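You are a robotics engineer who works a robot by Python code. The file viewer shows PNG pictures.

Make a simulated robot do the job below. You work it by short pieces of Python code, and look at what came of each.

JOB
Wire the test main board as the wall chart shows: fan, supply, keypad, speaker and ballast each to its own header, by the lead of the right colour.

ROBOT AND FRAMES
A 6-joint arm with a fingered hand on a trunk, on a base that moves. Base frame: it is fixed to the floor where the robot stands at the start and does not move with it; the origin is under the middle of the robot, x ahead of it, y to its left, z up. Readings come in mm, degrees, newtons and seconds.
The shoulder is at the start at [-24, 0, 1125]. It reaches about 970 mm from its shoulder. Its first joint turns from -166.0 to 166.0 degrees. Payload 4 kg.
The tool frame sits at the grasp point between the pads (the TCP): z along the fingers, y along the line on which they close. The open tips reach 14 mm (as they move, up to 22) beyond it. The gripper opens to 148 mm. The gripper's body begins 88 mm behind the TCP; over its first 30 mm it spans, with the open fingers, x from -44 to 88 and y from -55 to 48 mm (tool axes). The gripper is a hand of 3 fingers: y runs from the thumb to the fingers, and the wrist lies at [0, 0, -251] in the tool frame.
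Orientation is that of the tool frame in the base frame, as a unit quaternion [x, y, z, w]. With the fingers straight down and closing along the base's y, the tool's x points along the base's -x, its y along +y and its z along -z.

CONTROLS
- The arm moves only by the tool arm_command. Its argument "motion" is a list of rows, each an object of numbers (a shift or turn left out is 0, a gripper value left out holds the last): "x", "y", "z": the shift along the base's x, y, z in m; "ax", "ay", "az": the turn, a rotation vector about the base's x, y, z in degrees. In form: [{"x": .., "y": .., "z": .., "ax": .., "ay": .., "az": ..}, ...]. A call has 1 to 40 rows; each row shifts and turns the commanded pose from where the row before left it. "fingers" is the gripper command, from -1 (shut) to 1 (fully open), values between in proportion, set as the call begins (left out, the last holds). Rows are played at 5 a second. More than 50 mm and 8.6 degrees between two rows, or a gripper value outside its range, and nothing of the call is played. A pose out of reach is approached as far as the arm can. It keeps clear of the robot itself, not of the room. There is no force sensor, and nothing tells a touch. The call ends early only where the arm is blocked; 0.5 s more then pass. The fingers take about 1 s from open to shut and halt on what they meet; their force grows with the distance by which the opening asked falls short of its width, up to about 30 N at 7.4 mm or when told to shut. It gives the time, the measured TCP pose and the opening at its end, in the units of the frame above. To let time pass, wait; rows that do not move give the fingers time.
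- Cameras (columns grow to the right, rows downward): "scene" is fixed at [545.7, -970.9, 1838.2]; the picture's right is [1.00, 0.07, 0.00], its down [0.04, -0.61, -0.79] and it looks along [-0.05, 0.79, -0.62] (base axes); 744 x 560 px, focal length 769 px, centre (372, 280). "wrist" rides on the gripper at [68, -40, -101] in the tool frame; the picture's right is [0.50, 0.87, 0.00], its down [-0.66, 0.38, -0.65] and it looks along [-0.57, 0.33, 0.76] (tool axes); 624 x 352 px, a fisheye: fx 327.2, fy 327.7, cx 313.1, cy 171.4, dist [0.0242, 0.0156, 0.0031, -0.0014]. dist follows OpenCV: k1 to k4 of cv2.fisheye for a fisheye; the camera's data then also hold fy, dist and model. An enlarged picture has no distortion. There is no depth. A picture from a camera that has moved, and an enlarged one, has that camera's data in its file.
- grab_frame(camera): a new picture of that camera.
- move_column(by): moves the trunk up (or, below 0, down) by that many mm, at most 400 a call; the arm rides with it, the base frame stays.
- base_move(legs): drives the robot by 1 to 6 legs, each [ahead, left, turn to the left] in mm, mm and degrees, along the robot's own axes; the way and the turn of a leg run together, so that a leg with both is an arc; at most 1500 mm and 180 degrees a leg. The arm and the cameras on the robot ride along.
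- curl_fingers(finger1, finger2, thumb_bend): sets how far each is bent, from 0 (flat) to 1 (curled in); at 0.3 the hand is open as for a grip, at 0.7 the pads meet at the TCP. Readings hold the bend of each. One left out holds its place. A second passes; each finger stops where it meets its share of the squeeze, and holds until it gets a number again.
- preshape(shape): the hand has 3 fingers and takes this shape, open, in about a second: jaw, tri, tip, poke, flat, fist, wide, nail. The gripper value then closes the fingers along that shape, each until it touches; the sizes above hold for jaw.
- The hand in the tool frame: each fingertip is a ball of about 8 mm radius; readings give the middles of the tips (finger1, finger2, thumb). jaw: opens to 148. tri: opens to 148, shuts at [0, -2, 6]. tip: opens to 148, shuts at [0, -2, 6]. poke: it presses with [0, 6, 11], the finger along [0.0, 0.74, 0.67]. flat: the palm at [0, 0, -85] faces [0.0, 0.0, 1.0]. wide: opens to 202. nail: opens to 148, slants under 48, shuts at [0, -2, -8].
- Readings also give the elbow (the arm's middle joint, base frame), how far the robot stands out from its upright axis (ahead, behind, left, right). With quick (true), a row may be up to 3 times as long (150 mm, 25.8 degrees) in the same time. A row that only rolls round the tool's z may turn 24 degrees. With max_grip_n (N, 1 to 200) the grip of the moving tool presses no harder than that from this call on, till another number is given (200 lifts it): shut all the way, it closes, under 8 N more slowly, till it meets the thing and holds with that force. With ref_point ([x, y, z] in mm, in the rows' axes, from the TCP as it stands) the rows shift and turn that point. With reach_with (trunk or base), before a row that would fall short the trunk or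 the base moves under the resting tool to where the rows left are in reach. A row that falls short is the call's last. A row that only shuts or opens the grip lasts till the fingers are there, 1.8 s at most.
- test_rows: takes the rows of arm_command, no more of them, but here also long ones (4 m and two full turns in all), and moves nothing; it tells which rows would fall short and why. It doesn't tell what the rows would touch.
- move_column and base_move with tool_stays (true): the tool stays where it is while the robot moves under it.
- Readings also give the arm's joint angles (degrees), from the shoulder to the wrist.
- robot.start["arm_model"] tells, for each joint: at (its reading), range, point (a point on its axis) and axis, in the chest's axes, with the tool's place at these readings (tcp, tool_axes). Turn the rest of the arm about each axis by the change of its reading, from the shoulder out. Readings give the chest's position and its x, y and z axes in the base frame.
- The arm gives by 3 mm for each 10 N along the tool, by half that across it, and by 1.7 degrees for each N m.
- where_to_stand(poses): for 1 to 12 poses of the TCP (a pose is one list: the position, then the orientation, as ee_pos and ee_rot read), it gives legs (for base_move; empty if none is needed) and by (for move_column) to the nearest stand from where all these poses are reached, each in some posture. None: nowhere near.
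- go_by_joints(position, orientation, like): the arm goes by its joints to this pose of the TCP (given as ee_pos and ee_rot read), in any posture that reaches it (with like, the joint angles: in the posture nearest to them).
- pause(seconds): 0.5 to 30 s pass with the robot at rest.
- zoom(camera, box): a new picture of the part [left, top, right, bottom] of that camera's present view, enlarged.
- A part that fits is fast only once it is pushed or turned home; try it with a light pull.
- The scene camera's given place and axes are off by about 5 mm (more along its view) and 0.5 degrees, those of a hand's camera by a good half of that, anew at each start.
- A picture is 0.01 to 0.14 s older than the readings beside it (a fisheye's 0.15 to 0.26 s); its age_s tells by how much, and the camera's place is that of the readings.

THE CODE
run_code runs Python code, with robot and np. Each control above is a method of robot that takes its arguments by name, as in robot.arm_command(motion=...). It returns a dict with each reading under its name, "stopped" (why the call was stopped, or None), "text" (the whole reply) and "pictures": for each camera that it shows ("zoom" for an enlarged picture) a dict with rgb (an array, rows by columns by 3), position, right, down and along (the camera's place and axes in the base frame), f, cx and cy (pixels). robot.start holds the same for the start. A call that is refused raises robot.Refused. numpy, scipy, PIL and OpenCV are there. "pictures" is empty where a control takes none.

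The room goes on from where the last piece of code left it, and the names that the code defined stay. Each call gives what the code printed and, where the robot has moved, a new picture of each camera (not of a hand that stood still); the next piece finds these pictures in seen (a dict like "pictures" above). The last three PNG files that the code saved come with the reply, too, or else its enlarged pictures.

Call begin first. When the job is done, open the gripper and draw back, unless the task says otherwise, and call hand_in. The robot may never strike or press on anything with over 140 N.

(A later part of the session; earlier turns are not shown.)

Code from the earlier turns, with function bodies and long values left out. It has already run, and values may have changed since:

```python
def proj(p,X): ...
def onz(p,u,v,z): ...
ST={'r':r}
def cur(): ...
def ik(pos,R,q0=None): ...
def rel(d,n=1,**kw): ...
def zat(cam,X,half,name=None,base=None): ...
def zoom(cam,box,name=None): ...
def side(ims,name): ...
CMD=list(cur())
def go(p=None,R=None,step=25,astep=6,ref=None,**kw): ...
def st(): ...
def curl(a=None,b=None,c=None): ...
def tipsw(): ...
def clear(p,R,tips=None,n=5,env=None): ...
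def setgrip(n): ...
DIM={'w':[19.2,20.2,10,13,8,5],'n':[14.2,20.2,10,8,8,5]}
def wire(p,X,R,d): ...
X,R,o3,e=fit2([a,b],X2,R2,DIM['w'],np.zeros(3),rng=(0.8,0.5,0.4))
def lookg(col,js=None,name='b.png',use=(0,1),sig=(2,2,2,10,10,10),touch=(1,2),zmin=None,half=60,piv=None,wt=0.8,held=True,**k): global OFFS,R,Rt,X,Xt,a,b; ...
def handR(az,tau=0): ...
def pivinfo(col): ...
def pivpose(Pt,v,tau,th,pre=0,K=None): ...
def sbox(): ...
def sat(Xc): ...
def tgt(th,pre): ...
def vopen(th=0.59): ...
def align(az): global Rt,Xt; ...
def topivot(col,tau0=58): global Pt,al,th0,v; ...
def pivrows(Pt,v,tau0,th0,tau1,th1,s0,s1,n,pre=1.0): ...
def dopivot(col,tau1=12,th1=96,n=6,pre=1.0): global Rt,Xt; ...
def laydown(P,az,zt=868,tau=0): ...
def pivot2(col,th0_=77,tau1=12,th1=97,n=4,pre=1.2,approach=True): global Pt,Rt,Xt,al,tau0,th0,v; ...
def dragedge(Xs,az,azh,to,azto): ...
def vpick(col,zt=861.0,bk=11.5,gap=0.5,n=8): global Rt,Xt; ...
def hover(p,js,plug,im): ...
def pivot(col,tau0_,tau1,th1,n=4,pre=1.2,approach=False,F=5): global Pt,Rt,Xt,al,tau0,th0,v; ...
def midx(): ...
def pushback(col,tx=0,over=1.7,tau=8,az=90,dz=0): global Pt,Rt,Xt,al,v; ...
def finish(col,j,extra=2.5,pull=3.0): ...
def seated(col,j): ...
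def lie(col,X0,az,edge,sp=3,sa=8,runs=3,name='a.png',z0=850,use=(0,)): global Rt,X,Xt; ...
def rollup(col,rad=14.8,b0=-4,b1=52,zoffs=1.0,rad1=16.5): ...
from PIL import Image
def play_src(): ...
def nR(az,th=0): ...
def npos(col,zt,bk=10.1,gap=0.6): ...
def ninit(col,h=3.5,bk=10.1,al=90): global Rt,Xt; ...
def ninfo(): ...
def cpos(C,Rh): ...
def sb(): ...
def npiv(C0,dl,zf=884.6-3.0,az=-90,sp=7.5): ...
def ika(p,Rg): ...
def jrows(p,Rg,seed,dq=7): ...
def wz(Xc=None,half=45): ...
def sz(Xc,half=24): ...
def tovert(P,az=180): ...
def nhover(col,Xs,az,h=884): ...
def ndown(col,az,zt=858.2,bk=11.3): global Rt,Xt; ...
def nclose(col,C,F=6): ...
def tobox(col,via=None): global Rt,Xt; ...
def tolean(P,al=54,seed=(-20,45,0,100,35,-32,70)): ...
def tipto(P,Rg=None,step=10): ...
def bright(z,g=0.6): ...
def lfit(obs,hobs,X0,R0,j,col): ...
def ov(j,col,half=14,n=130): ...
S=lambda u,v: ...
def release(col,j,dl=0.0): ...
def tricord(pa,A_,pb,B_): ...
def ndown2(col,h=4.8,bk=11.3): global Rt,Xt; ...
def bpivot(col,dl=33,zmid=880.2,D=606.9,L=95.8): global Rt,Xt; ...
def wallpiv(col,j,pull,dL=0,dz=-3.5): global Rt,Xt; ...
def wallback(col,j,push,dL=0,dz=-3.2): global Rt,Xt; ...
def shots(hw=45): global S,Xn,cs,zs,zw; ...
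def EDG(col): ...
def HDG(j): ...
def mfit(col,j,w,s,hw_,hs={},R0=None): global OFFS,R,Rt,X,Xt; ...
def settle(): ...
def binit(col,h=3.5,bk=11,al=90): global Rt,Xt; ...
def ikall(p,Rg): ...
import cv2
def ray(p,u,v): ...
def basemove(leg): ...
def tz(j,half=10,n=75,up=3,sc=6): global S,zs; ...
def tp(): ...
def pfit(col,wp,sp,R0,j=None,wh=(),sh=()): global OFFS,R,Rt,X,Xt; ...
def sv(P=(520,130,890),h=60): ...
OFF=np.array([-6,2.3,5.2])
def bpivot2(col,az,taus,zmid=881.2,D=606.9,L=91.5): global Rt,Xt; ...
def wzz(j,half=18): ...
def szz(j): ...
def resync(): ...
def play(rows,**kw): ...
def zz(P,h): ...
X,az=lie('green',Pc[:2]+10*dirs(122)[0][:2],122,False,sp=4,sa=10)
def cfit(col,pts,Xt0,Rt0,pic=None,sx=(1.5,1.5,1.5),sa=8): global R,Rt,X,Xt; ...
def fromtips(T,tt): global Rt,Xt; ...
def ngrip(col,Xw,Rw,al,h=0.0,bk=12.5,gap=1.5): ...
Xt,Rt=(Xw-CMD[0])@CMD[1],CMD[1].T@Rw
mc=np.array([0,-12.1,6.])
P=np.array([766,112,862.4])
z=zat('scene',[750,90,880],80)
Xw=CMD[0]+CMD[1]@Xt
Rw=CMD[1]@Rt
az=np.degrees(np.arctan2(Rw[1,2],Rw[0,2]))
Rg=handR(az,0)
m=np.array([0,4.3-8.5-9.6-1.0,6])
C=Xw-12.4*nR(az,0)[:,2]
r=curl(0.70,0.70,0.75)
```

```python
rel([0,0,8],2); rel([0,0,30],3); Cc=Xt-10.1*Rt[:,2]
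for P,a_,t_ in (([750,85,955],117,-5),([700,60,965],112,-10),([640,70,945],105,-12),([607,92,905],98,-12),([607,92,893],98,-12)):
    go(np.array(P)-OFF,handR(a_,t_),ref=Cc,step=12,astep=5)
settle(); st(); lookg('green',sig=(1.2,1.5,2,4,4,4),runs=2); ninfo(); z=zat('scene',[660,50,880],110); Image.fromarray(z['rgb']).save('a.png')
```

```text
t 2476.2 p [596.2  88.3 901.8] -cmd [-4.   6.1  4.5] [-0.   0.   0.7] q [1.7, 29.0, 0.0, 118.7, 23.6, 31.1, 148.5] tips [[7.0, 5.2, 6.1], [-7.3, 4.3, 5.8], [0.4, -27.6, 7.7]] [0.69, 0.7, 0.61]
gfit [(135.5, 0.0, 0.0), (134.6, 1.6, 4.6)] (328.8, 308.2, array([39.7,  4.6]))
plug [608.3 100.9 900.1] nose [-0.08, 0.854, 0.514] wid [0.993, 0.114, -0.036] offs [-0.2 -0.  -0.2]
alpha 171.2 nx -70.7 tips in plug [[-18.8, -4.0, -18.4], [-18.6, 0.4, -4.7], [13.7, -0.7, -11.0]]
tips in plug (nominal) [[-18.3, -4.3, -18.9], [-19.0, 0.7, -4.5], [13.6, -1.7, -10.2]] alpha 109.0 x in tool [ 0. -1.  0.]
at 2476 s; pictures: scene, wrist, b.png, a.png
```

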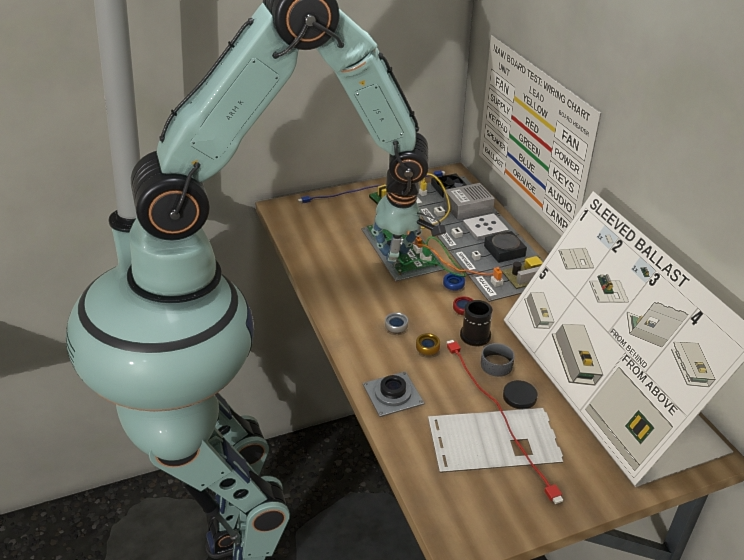

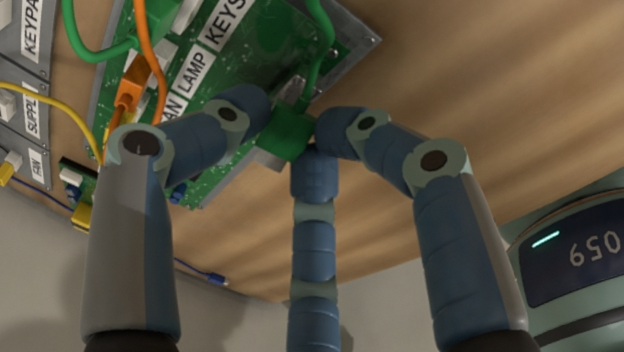

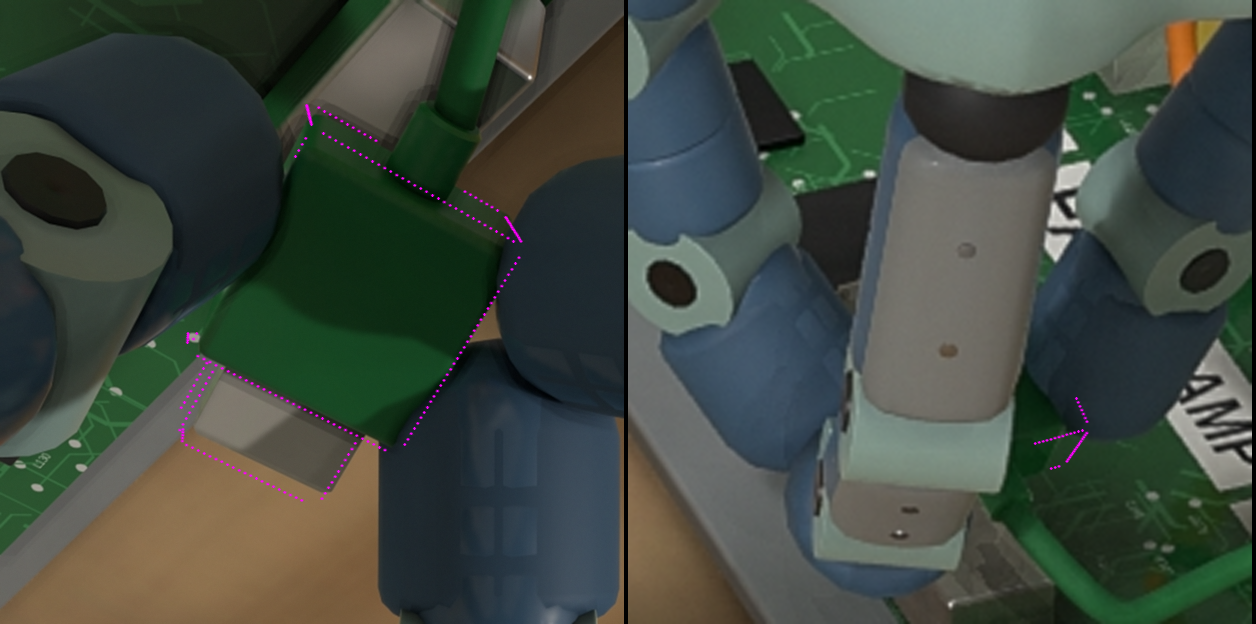

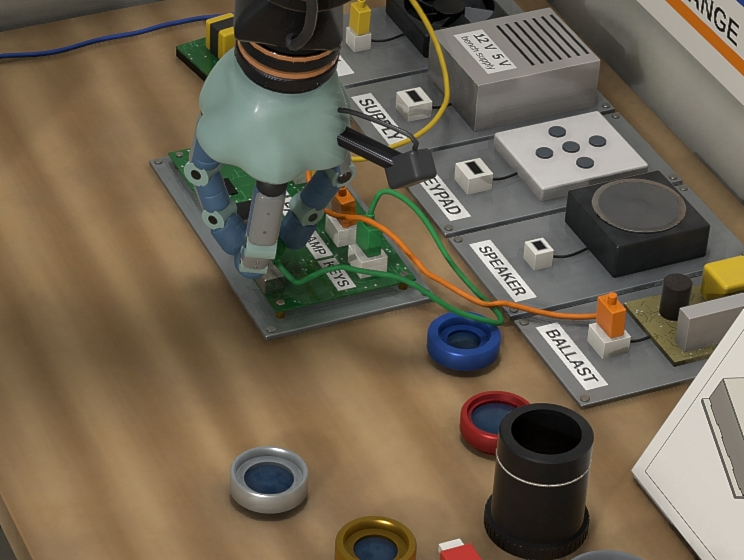

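```python
mc=np.array([0,-12.1,6.]); p,Rh=cur(); Cn=p+Rh@mc; rel([606.9-Cn[0],91.5-Cn[1],-2],2); C0=CMD[0]+CMD[1]@mc; ims=[]
for d_,zm in ((12,886.5),(12,883.6),(20,882.4)):
    go([C0[0],C0[1],zm-5.0],handR(98,-d_),ref=mc,step=2,astep=3); settle(); ims+=[sb()[:,70:490]]; print(d_,zm,tipsw()[:,2],cur()[0]-CMD[0],ST['r']['fingertips'])
side(ims,'a.png'); ninit('green',h=2,al=73,bk=11.5); lookg('green',sig=(1.2,1.5,1.5,5,3,3),runs=3); ninfo()
```

```text
12 886.5 [883.2 886.9 883. ] [-5.8  5.9  3.2] [[7.0, 5.2, 6.1], [-7.1, 4.4, 5.3], [0.4, -27.6, 7.7]]
12 883.6 [881.9 882.8 879.9] [-4.4  6.2  3. ] [[6.8, 4.3, 4.3], [-6.5, 3.9, 6.2], [0.4, -27.6, 7.7]]
20 882.4 [881.3 884.1 880.4] [-5.5  5.8  4.7] [[6.8, 4.3, 4.3], [-6.5, 3.9, 6.2], [0.4, -27.6, 7.7]]
gfit [(84.8, 0.0, 0.0), (84.6, 0.2, 0.2), (84.5, 0.0, 0.0)] (128.7, 111.1, array([44.6,  8.3]))
plug [602.6 107.9 880.9] nose [-0.167, 0.971, 0.172] wid [0.985, 0.173, -0.024] offs [ 0.1 -0.7 -0.8]
alpha -6.5 nx -80.1 tips in plug [[-17.3, -4.0, -22.8], [-16.7, -4.4, -9.4], [14.8, -2.7, -16.6]]
tips in plug (nominal) [[-17.7, -2.2, -23.3], [-17.5, -4.8, -8.4], [14.7, -4.0, -16.4]] alpha 80.1 x in tool [-0. -1.  0.]
at 2481 s; pictures: scene, wrist, a.png, b.png
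```

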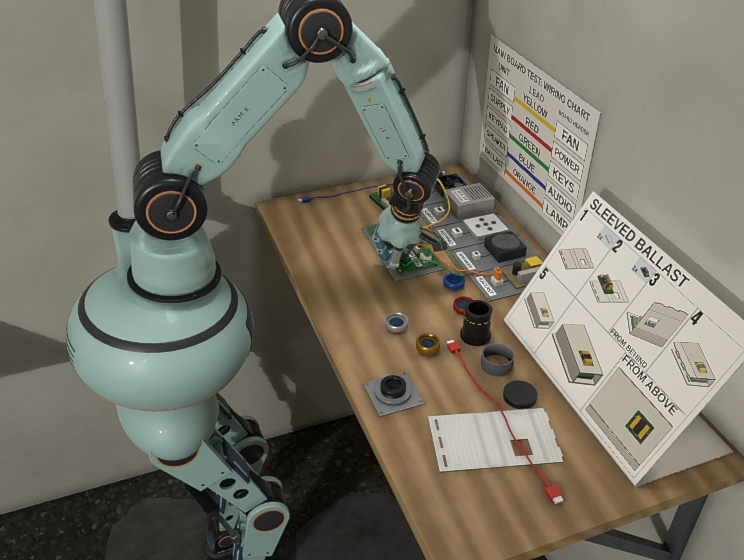

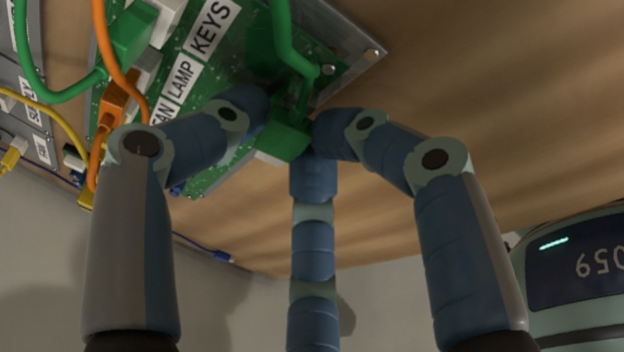

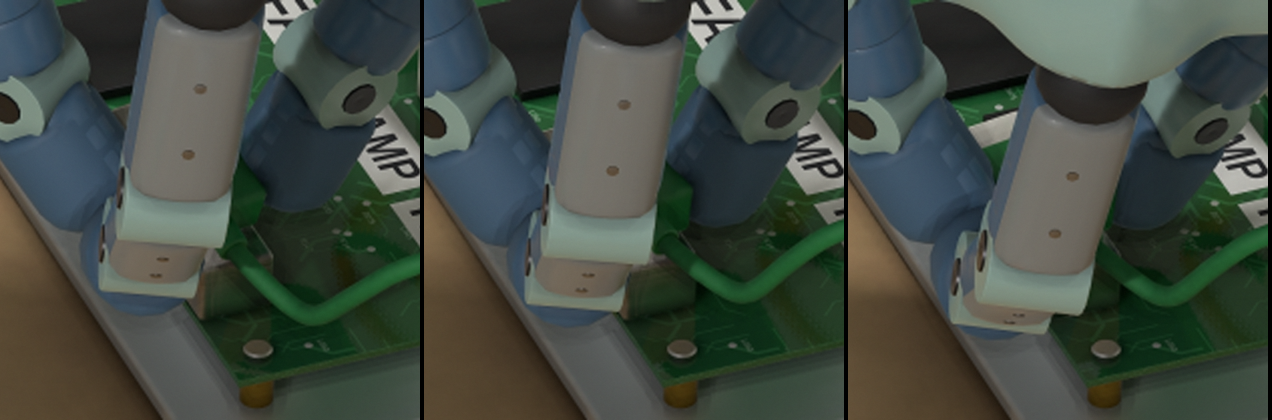

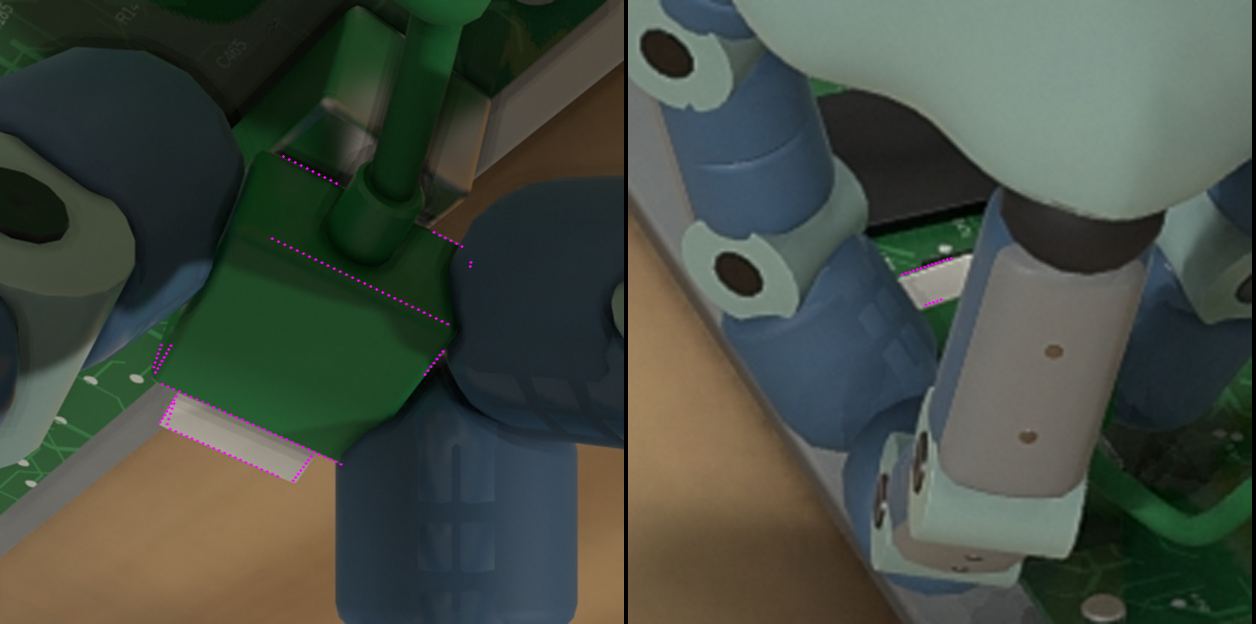

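```python
import inspect
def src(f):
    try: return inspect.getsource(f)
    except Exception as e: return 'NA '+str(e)
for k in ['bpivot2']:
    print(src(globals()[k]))
st()
print(ninfo())
```

```text
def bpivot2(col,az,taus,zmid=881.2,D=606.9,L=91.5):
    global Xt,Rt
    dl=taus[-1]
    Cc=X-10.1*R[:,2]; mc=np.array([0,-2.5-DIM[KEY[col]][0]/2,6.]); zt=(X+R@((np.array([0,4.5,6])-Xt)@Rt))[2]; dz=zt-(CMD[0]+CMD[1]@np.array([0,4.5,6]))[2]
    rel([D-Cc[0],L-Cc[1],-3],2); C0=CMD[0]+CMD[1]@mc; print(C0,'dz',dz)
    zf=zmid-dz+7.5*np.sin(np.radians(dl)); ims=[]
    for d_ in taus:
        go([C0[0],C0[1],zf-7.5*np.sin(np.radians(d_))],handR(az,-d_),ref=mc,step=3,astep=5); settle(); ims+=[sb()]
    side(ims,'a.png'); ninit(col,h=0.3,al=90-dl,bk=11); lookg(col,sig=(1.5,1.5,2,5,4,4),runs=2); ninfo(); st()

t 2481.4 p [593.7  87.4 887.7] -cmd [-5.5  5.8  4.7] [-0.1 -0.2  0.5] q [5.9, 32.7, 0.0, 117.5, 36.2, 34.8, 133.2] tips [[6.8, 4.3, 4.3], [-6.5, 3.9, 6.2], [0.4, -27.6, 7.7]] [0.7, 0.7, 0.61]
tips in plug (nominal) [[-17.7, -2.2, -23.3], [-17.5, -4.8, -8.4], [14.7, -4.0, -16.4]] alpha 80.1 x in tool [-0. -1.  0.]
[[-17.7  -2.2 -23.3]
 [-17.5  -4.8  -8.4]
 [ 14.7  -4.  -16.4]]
at 2481 s; pictures: none, as the robot has not moved
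```

```python
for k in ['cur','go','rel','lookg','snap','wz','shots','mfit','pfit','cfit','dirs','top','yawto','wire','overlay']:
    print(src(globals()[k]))
settle()
lookg('green',sig=(1.5,1.5,2,6,5,5),runs=3); ninfo(); st()
side([sb(),sv((600,100,890),45)],'a.png')
```

```text
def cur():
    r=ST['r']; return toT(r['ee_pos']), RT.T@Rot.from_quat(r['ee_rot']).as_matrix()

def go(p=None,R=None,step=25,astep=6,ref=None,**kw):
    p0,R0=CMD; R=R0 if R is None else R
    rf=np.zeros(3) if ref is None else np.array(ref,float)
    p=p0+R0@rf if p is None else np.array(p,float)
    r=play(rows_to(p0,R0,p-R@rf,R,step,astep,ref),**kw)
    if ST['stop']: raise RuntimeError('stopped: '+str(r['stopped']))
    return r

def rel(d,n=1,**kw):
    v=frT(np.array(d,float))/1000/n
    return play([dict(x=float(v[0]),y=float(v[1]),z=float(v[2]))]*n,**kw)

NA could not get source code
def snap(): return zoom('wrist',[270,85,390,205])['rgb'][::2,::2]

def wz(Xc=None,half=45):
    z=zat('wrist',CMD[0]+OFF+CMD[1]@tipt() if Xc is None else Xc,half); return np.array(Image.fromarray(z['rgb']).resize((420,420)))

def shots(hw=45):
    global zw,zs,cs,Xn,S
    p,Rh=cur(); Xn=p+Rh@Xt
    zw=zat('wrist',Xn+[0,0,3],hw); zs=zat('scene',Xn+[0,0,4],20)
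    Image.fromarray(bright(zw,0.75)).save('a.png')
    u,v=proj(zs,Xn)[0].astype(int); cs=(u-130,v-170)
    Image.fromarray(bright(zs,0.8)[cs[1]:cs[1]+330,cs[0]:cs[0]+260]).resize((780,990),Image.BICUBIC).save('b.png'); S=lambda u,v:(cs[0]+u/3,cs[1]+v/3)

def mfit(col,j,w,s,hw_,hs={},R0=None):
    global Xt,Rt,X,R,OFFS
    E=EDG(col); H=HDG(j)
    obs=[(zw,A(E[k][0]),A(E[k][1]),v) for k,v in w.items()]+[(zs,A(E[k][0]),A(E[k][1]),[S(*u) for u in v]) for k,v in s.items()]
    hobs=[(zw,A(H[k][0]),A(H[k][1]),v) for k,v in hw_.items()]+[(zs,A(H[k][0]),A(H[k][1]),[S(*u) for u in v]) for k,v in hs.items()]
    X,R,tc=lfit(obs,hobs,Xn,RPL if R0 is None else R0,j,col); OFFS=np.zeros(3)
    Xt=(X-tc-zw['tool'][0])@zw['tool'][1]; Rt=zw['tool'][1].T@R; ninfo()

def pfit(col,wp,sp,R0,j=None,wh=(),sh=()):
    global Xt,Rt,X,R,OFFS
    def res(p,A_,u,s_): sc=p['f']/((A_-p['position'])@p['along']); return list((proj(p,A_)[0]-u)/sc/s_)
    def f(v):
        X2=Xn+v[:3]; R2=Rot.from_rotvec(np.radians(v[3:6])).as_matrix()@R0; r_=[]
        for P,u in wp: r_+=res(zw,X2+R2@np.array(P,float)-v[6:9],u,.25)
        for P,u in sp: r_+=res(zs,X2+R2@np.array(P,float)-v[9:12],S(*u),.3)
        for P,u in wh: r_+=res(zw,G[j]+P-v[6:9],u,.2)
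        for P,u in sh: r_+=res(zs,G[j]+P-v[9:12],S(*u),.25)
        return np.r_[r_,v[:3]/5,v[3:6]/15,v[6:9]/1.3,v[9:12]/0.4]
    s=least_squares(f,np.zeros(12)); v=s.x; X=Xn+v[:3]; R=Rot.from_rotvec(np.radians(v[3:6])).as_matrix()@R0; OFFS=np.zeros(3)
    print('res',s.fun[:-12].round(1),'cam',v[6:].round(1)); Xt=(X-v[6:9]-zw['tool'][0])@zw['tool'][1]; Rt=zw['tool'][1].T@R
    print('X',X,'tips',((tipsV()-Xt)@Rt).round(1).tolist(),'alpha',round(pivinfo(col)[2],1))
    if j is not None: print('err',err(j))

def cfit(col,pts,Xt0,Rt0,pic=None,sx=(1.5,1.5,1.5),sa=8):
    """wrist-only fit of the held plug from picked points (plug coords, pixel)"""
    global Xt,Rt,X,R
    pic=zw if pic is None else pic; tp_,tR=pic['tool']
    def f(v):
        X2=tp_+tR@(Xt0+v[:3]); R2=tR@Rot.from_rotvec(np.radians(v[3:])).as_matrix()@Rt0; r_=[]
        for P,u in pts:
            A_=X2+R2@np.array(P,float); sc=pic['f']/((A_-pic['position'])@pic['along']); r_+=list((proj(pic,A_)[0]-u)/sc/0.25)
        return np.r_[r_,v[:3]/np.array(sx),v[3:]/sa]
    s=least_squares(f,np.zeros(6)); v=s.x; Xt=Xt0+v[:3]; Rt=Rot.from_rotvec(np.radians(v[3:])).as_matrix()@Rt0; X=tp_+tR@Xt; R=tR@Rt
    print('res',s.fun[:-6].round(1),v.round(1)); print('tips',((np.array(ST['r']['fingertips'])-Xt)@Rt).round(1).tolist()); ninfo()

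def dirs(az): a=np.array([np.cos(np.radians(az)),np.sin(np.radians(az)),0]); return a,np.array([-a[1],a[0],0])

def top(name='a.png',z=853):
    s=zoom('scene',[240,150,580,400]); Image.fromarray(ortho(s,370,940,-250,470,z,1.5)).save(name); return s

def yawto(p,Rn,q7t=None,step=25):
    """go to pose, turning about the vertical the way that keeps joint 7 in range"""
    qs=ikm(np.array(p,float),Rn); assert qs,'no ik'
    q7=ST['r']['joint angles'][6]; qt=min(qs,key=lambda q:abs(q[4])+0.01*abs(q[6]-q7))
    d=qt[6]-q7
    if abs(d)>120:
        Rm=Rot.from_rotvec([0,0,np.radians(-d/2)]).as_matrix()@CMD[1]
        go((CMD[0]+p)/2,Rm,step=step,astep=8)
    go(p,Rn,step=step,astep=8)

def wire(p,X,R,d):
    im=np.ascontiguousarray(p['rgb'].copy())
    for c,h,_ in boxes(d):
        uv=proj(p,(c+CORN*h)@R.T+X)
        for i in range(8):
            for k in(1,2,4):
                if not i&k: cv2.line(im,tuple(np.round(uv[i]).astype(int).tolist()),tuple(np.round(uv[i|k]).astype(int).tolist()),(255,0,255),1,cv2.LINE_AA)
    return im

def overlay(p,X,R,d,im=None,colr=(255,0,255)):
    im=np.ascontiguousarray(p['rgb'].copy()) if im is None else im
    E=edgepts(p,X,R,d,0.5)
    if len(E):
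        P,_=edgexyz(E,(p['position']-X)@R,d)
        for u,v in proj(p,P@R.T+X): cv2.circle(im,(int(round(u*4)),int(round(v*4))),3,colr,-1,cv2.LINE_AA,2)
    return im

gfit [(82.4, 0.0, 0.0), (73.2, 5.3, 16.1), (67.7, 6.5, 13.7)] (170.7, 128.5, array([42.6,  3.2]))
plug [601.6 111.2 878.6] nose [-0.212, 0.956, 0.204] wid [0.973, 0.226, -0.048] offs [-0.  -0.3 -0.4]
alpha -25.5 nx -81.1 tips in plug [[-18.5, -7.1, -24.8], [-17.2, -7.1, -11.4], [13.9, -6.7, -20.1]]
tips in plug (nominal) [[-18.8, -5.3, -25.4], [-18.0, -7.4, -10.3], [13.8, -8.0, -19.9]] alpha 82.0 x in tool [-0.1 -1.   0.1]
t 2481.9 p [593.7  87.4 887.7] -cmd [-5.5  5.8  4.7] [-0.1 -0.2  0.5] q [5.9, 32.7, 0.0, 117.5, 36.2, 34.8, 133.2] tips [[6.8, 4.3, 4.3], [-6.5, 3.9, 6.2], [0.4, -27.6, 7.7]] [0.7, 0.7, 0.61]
at 2482 s; pictures: scene, wrist, b.png, a.png
```

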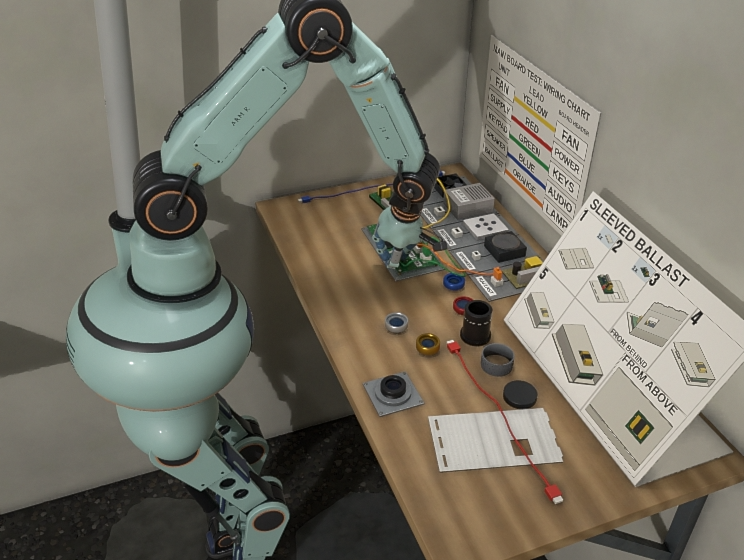

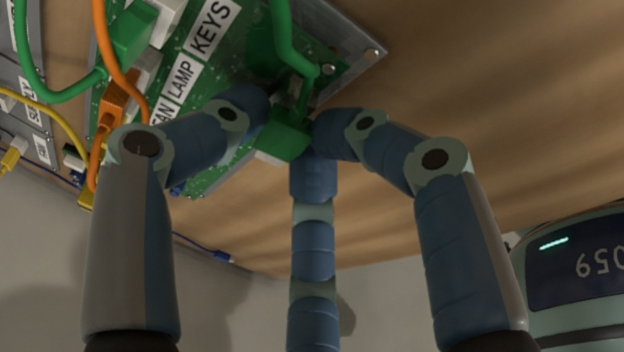

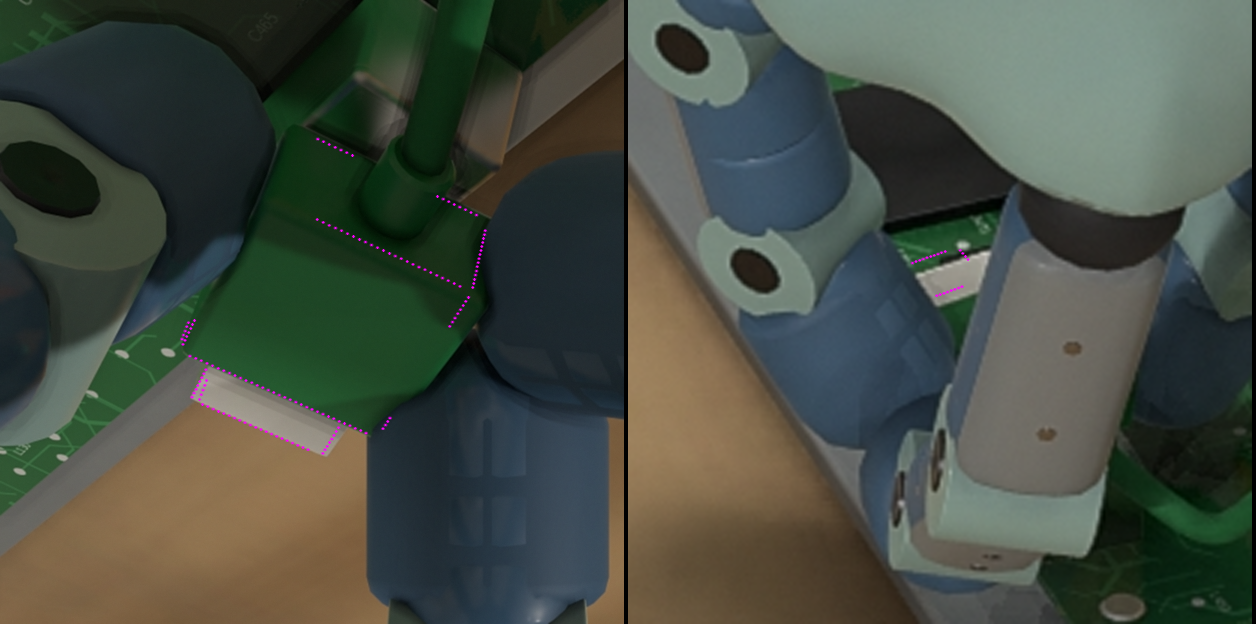

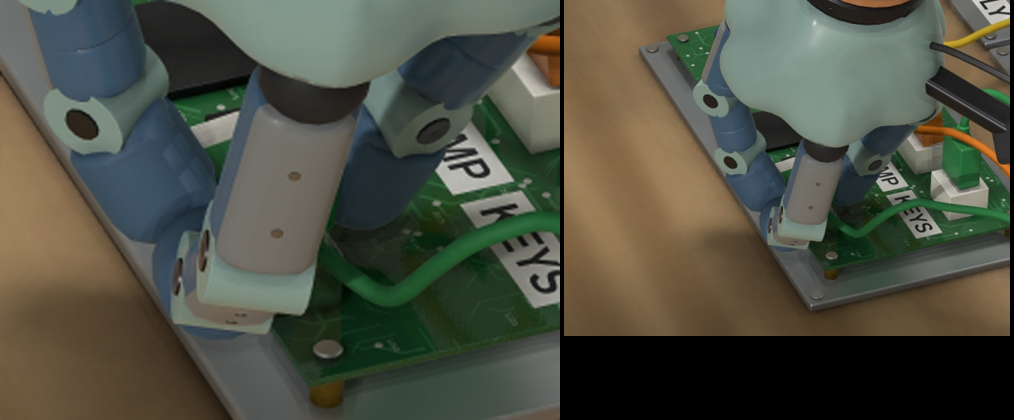

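```python
def wq(): return np.array(Image.fromarray(bright(zoom('wrist',[240,80,340,180]),0.75)).resize((420,420)))
ims=[wq()]
for i in range(3):
    rel([0,0,-1.3]); settle(); print((cur()[0]-CMD[0]).round(1),tipsw().round(1).tolist(),ST['r']['fingertips'][2]); ims.append(wq())
side(ims,'a.png')
```

```text
[-5.9  4.4  5. ] [[589.8, 80.5, 880.3], [588.3, 93.6, 883.1], [620.3, 92.3, 879.4]] [0.4, -27.6, 7.7]
[-5.4  6.   4.5] [[590.3, 82.0, 878.5], [588.8, 95.1, 881.3], [620.8, 93.8, 877.6]] [0.4, -27.6, 7.7]
[-4.7  4.8  5.2] [[591.0, 81.6, 876.7], [588.0, 95.0, 880.6], [621.5, 92.6, 877.0]] [0.4, -27.6, 7.7]
at 2486 s; pictures: scene, wrist, a.png
```

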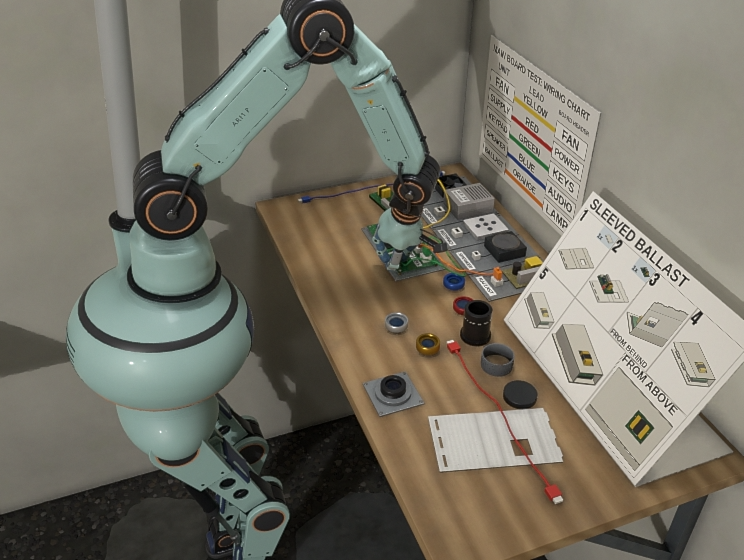

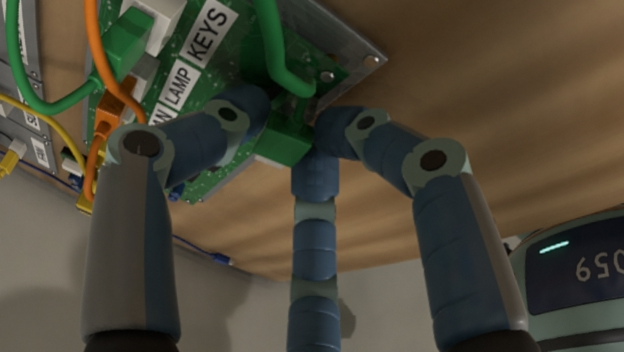

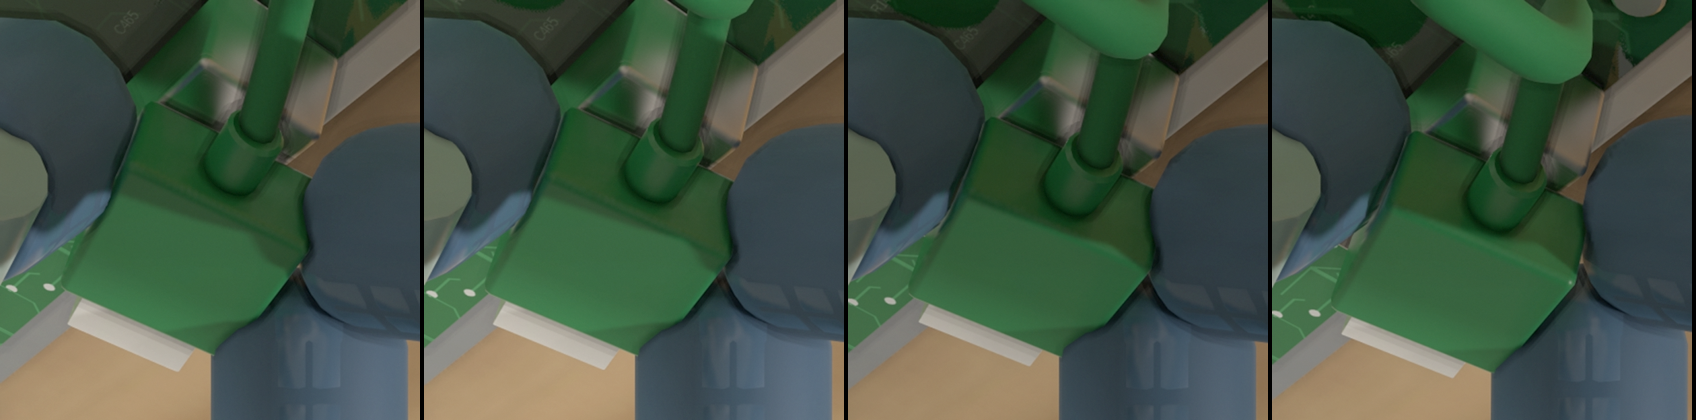

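```python
ninit('green',h=1.0,al=70,bk=15)
lookg('green',sig=(1.5,2,2.5,7,5,5),runs=3); ninfo(); st()
zw=zoom('wrist',[245,90,335,180]); Image.fromarray(bright(zw,0.7)).save('a.png'); print(zw['rgb'].shape)
```

```text
gfit [(104.7, 0.0, 0.0), (104.3, 0.4, 0.8), (85.4, 6.0, 15.9)] (195.9, 178.5, array([40.9, 12.1]))
plug [600.2 113.3 875.2] nose [-0.194, 0.977, 0.087] wid [0.98, 0.196, -0.021] offs [-0.4  0.4  0.3]
alpha -10.2 nx -75.0 tips in plug [[-15.8, -3.8, -28.2], [-16.2, -6.5, -14.2], [16.3, -4.3, -23.2]]
tips in plug (nominal) [[-16.3, -3.2, -29.1], [-15.7, -7.1, -14.5], [16.3, -5.6, -23.2]] alpha 75.2 x in tool [-0. -1.  0.]
t 2485.6 p [594.5  86.3 884.3] -cmd [-4.7  4.8  5.2] [-0.1 -0.2  0.5] q [5.9, 33.2, 0.0, 117.4, 36.5, 34.5, 132.7] tips [[6.5, 4.2, 5.7], [-7.7, 5.2, 6.7], [0.4, -27.6, 7.7]] [0.7, 0.69, 0.62]
(624, 624, 3)
at 2486 s; pictures: b.png, a.png
```

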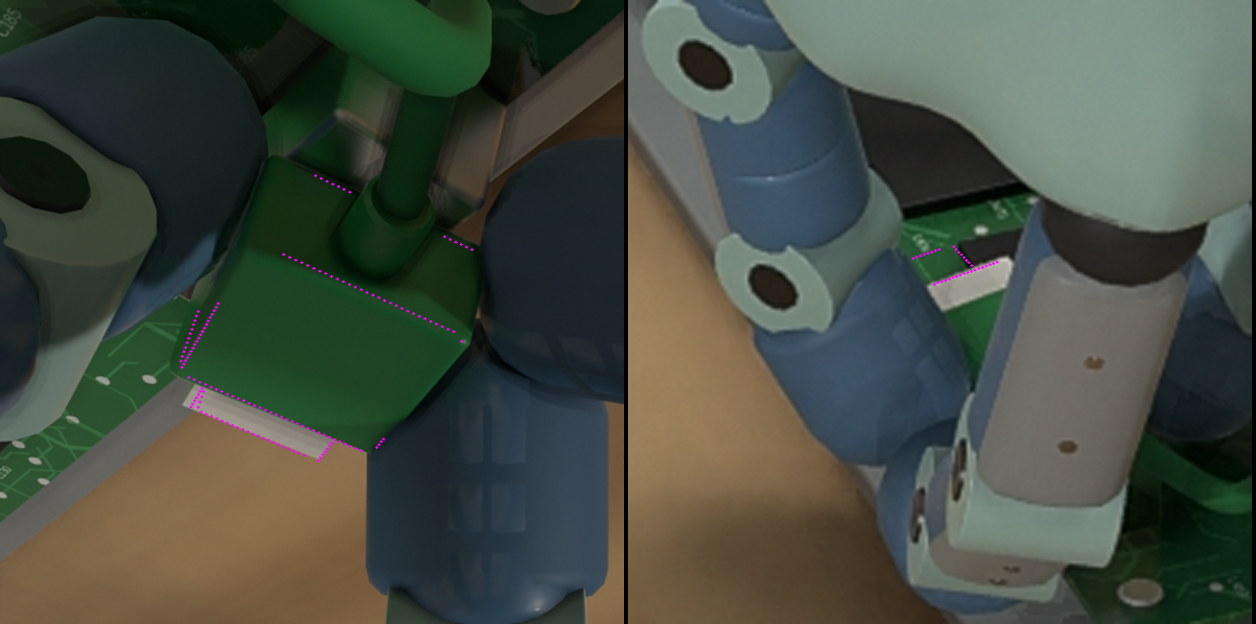

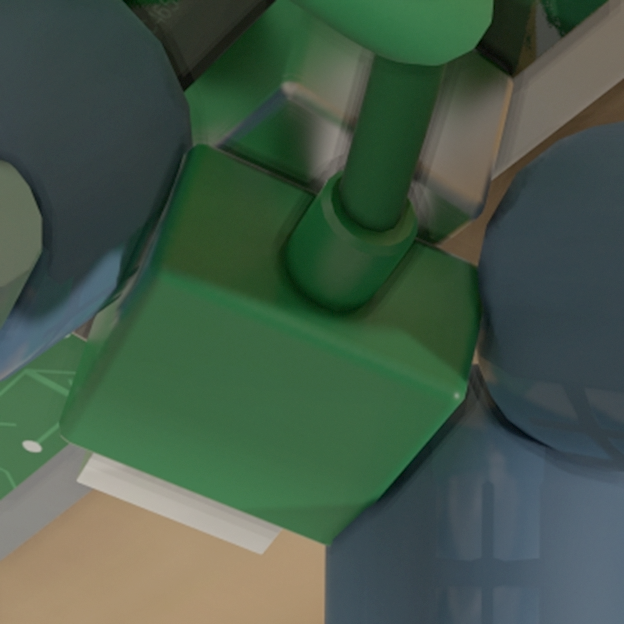

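```python
ninit('green',h=1.0,al=70,bk=15)
pts=[((9.6,-5,-20.2),(158,268)),((-9.6,-5,-20.2),(468,401)),((9.6,5,-20.2),(192,141)),((9.6,-5,0),(56,433)),((-9.6,-5,0),(329,548)),((6.5,-2.5,8),(77,480)),((-6.5,-2.5,8),(263,554))]
cfit('green',pts,Xt.copy(),Rt.copy(),sx=(4,4,4),sa=12)
print(X,R[:,2],R[:,0])
zs=zat('scene',X,20); side([wire(zw,X,R,DIM['w']),wire(zs,X,R,DIM['w'])],'a.png')
```

```text
res [-0.8  0.2 -0.8  0.   1.3 -1.1  0.1  1.2  1.5  0.2  0.3  0.2 -1.5 -0.8] [-2.5  0.4  0.6 -0.9 -0.1 -2.9]
tips [[-17.1, 1.2, -22.9], [-17.4, -2.7, -9.1], [15.0, 1.1, -18.1]]
tips in plug (nominal) [[-17.7, 1.9, -23.8], [-16.9, -3.3, -9.5], [15.0, -0.2, -18.2]] alpha 70.1 x in tool [-0.1 -1.   0. ]
[602.5 108.2 878.1] [-0.2  1.  -0. ] [1.  0.2 0. ]
at 2486 s; pictures: a.png
```

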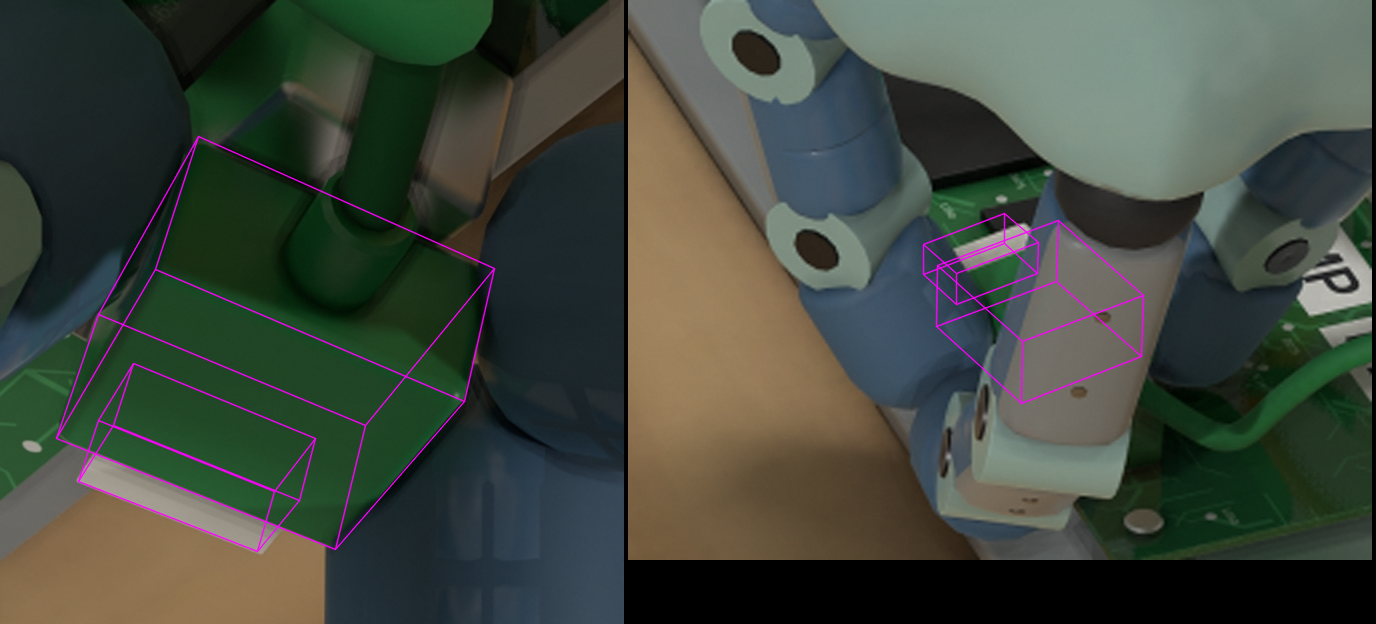

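```python
mc=np.array([0,-12.1,6.])
def mpos(): return CMD[0]+CMD[1]@mc
print(mpos(), CMD[0]+CMD[1]@Xt)
rel([0,0,5],2)
S0=CMD[0]+CMD[1]@Xt
go(S0+[3.5,-33,0],handR(88,-20),ref=Xt,step=6,astep=3); settle(); st()
zw=zoom('wrist',[235,80,345,190]); p_,Rh=cur(); X=p_+Rh@Xt; R=Rh@Rt; print(X,R[:,2])
im=wire(zw,X,R,DIM['w'])
bx=np.array([[600,79,875.2],[613,79,875.2],[613,108,875.2],[600,108,875.2]])
zs=zat('scene',X,24); im2=wire(zs,X,R,DIM['w'])
for I,z_ in ((im,zw),(im2,zs)): cv2.polylines(I,[proj(z_,bx).round().astype(np.int32)],True,(255,255,0),1)
side([im,im2],'a.png')
```

```text
[610.9  85.3 873.5] [608.1 102.6 872.8]
t 2488.5 p [594.3  56.6 888.5] -cmd [-4.9  6.2  4.4] [-0.  -0.   0.8] q [10.4, 32.1, 0.0, 119.2, 40.3, 33.2, 134.6] tips [[6.5, 4.2, 5.7], [-8.8, 3.6, 6.1], [0.4, -27.6, 7.7]] [0.7, 0.69, 0.61]
[606.4  76.  882.2] [-0.  1.  0.]
at 2489 s; pictures: scene, wrist, a.png
```

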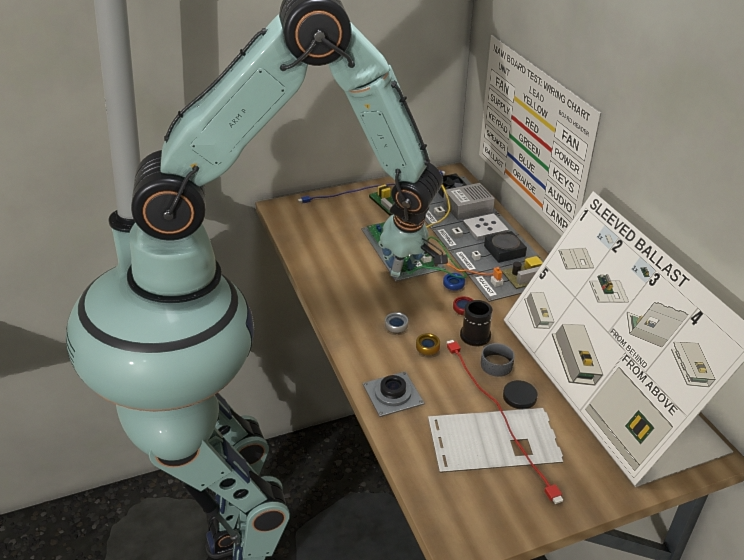

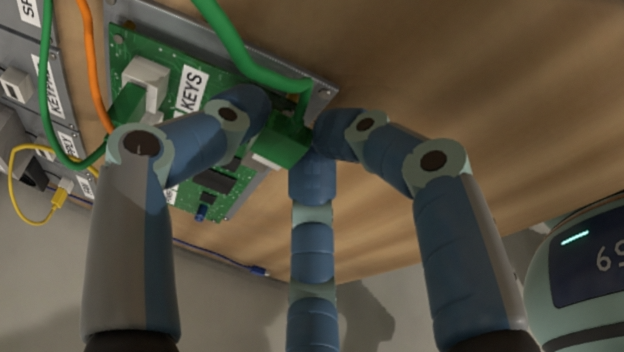

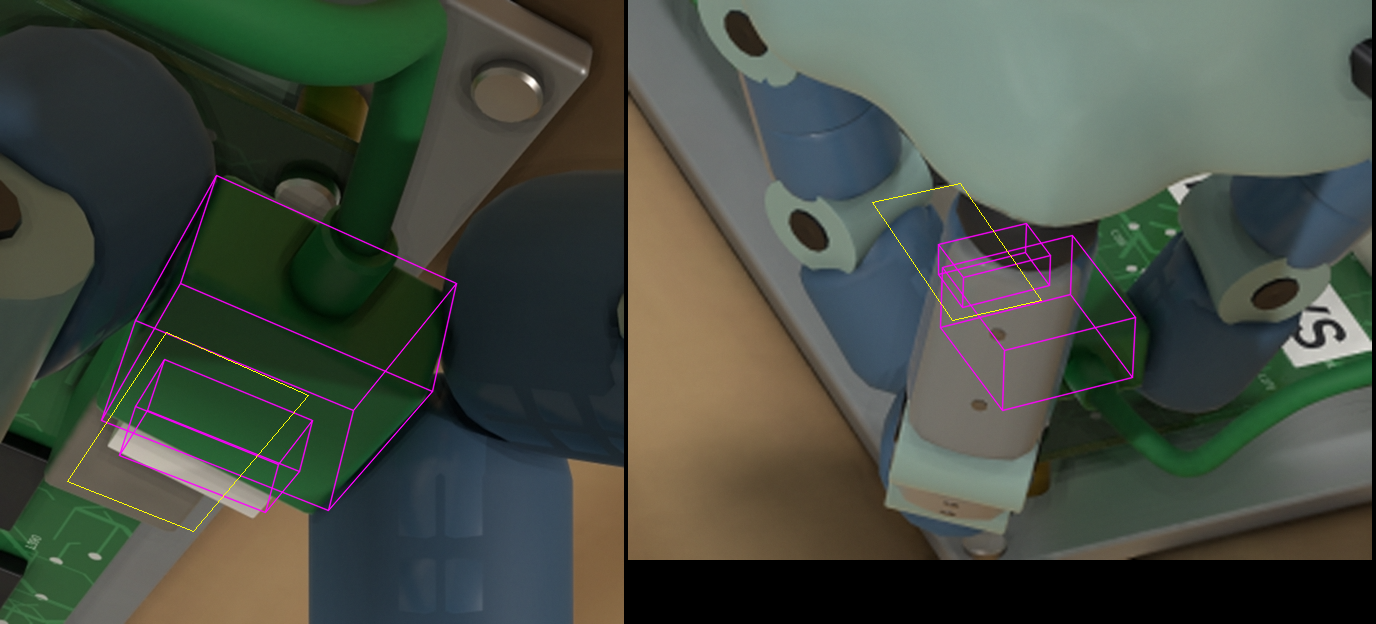

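```python
def wq(): return np.array(Image.fromarray(bright(zoom('wrist',[235,80,345,190]),0.75)).resize((420,420)))
def ld(): print((cur()[0]-CMD[0]).round(1),tipsw().round(1).tolist(),ST['r']['fingertips'])
rel([0,0,-7.2],3); settle(); ld(); ims=[wq()]
rel([0,4,0],2); settle(); ld(); ims+=[wq()]
rel([0,2.5,0],2); settle(); ld(); ims+=[wq()]
side(ims,'a.png')
```

```text
[-5.9  5.2  2.6] [[589.0, 51.5, 871.9], [589.9, 66.0, 876.8], [620.9, 57.2, 872.1]] [[6.5, 4.2, 5.7], [-8.8, 3.6, 6.1], [0.4, -27.6, 7.7]]
[-4.6  4.4  5.2] [[590.3, 54.8, 874.5], [591.2, 69.3, 879.4], [622.2, 60.5, 874.8]] [[6.5, 4.2, 5.7], [-8.8, 3.6, 6.1], [0.4, -27.6, 7.7]]
[-5.5  4.6  3.8] [[591.4, 55.6, 871.9], [588.7, 69.6, 876.8], [621.4, 63.0, 873.5]] [[8.6, 2.2, 6.2], [-6.1, 5.3, 6.3], [0.4, -27.6, 7.7]]
at 2493 s; pictures: scene, wrist, a.png
```

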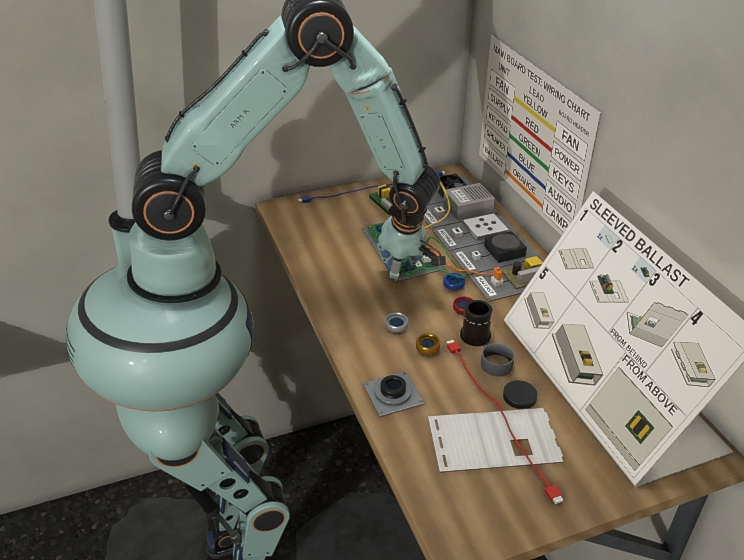

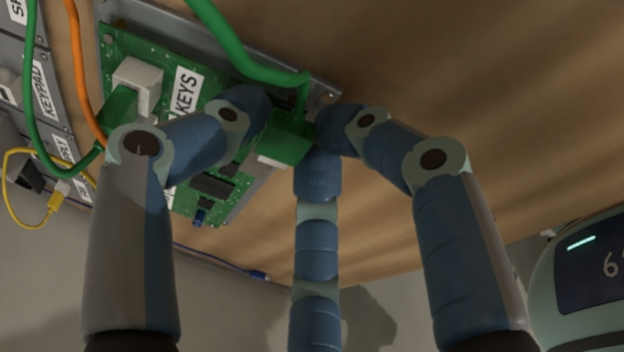

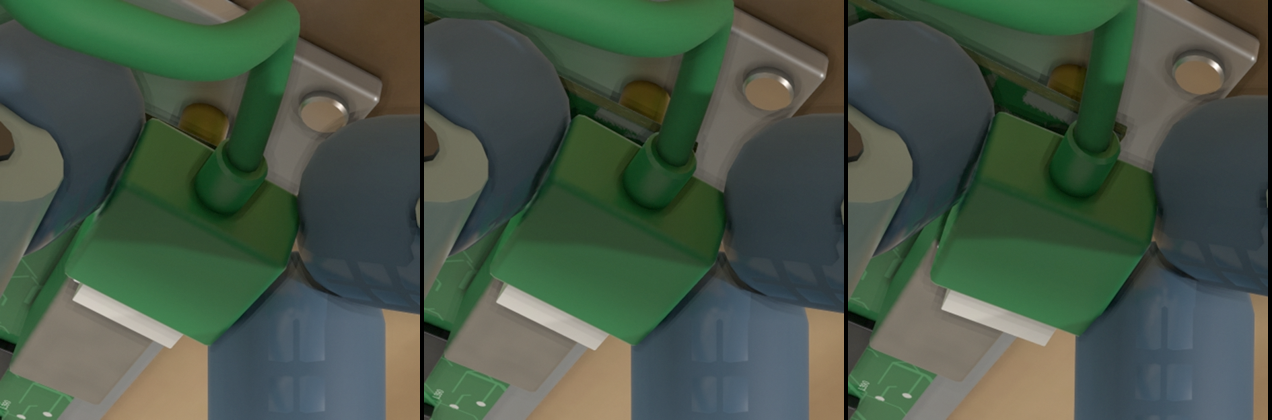

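```python
ims=[wq()]
for i in range(2):
    rel([0,2,0],2); settle(); ld(); ims+=[wq()]
side(ims,'a.png')
```

```text
[-4.9  5.7  3.7] [[592.0, 58.7, 871.8], [589.2, 72.6, 876.7], [622.0, 66.1, 873.3]] [[8.6, 2.2, 6.2], [-6.1, 5.3, 6.3], [0.4, -27.6, 7.7]]
[-6.9  5.2  3.7] [[588.1, 61.6, 872.6], [589.7, 75.9, 876.4], [618.9, 68.7, 873.4]] [[7.1, 4.2, 5.9], [-7.7, 2.9, 7.2], [-0.5, -26.5, 7.9]]
at 2496 s; pictures: scene, wrist, a.png
```

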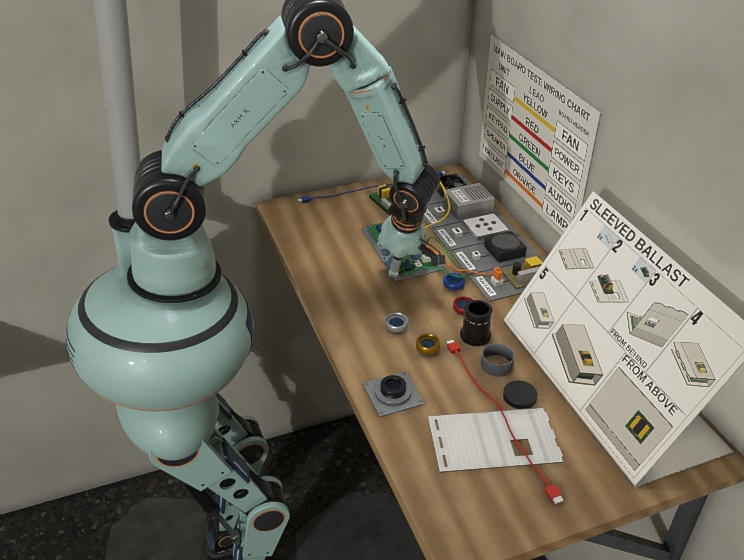

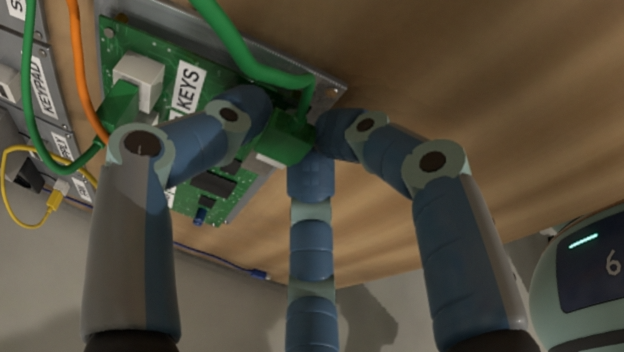

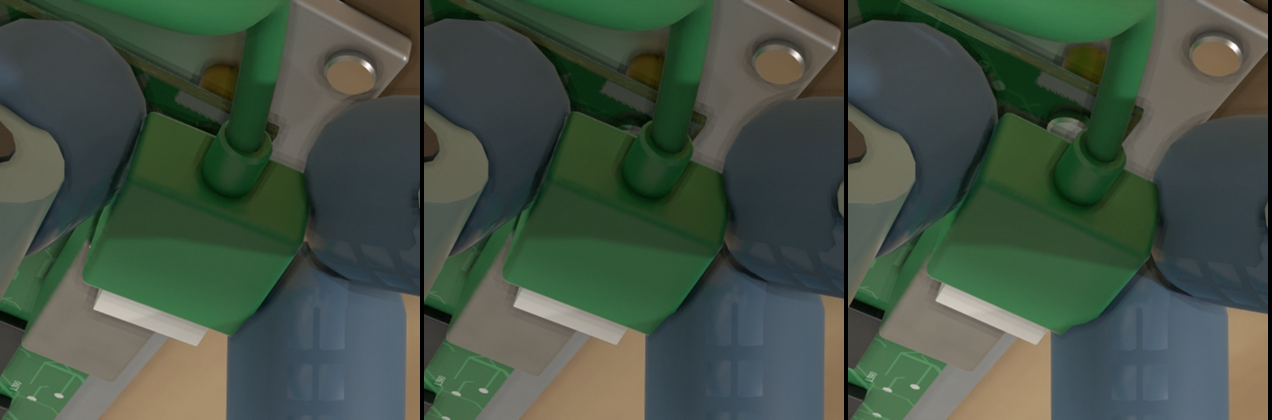

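```python
zw=zoom('wrist',[235,95,335,195]); Image.fromarray(bright(zw,0.7)).save('a.png')
p_,Rh=cur(); X=p_+Rh@Xt; R=Rh@Rt; print(X)
zs=zat('scene',X-[0,10,0],24); Image.fromarray(bright(zs,0.8)).save('b.png')
print(proj(zw,bx).round())
```

```text
[604.5  85.5 874.3]
[[351. 355.]
 [181. 280.]
 [ 64. 455.]
 [212. 515.]]
at 2496 s; pictures: a.png, b.png
```

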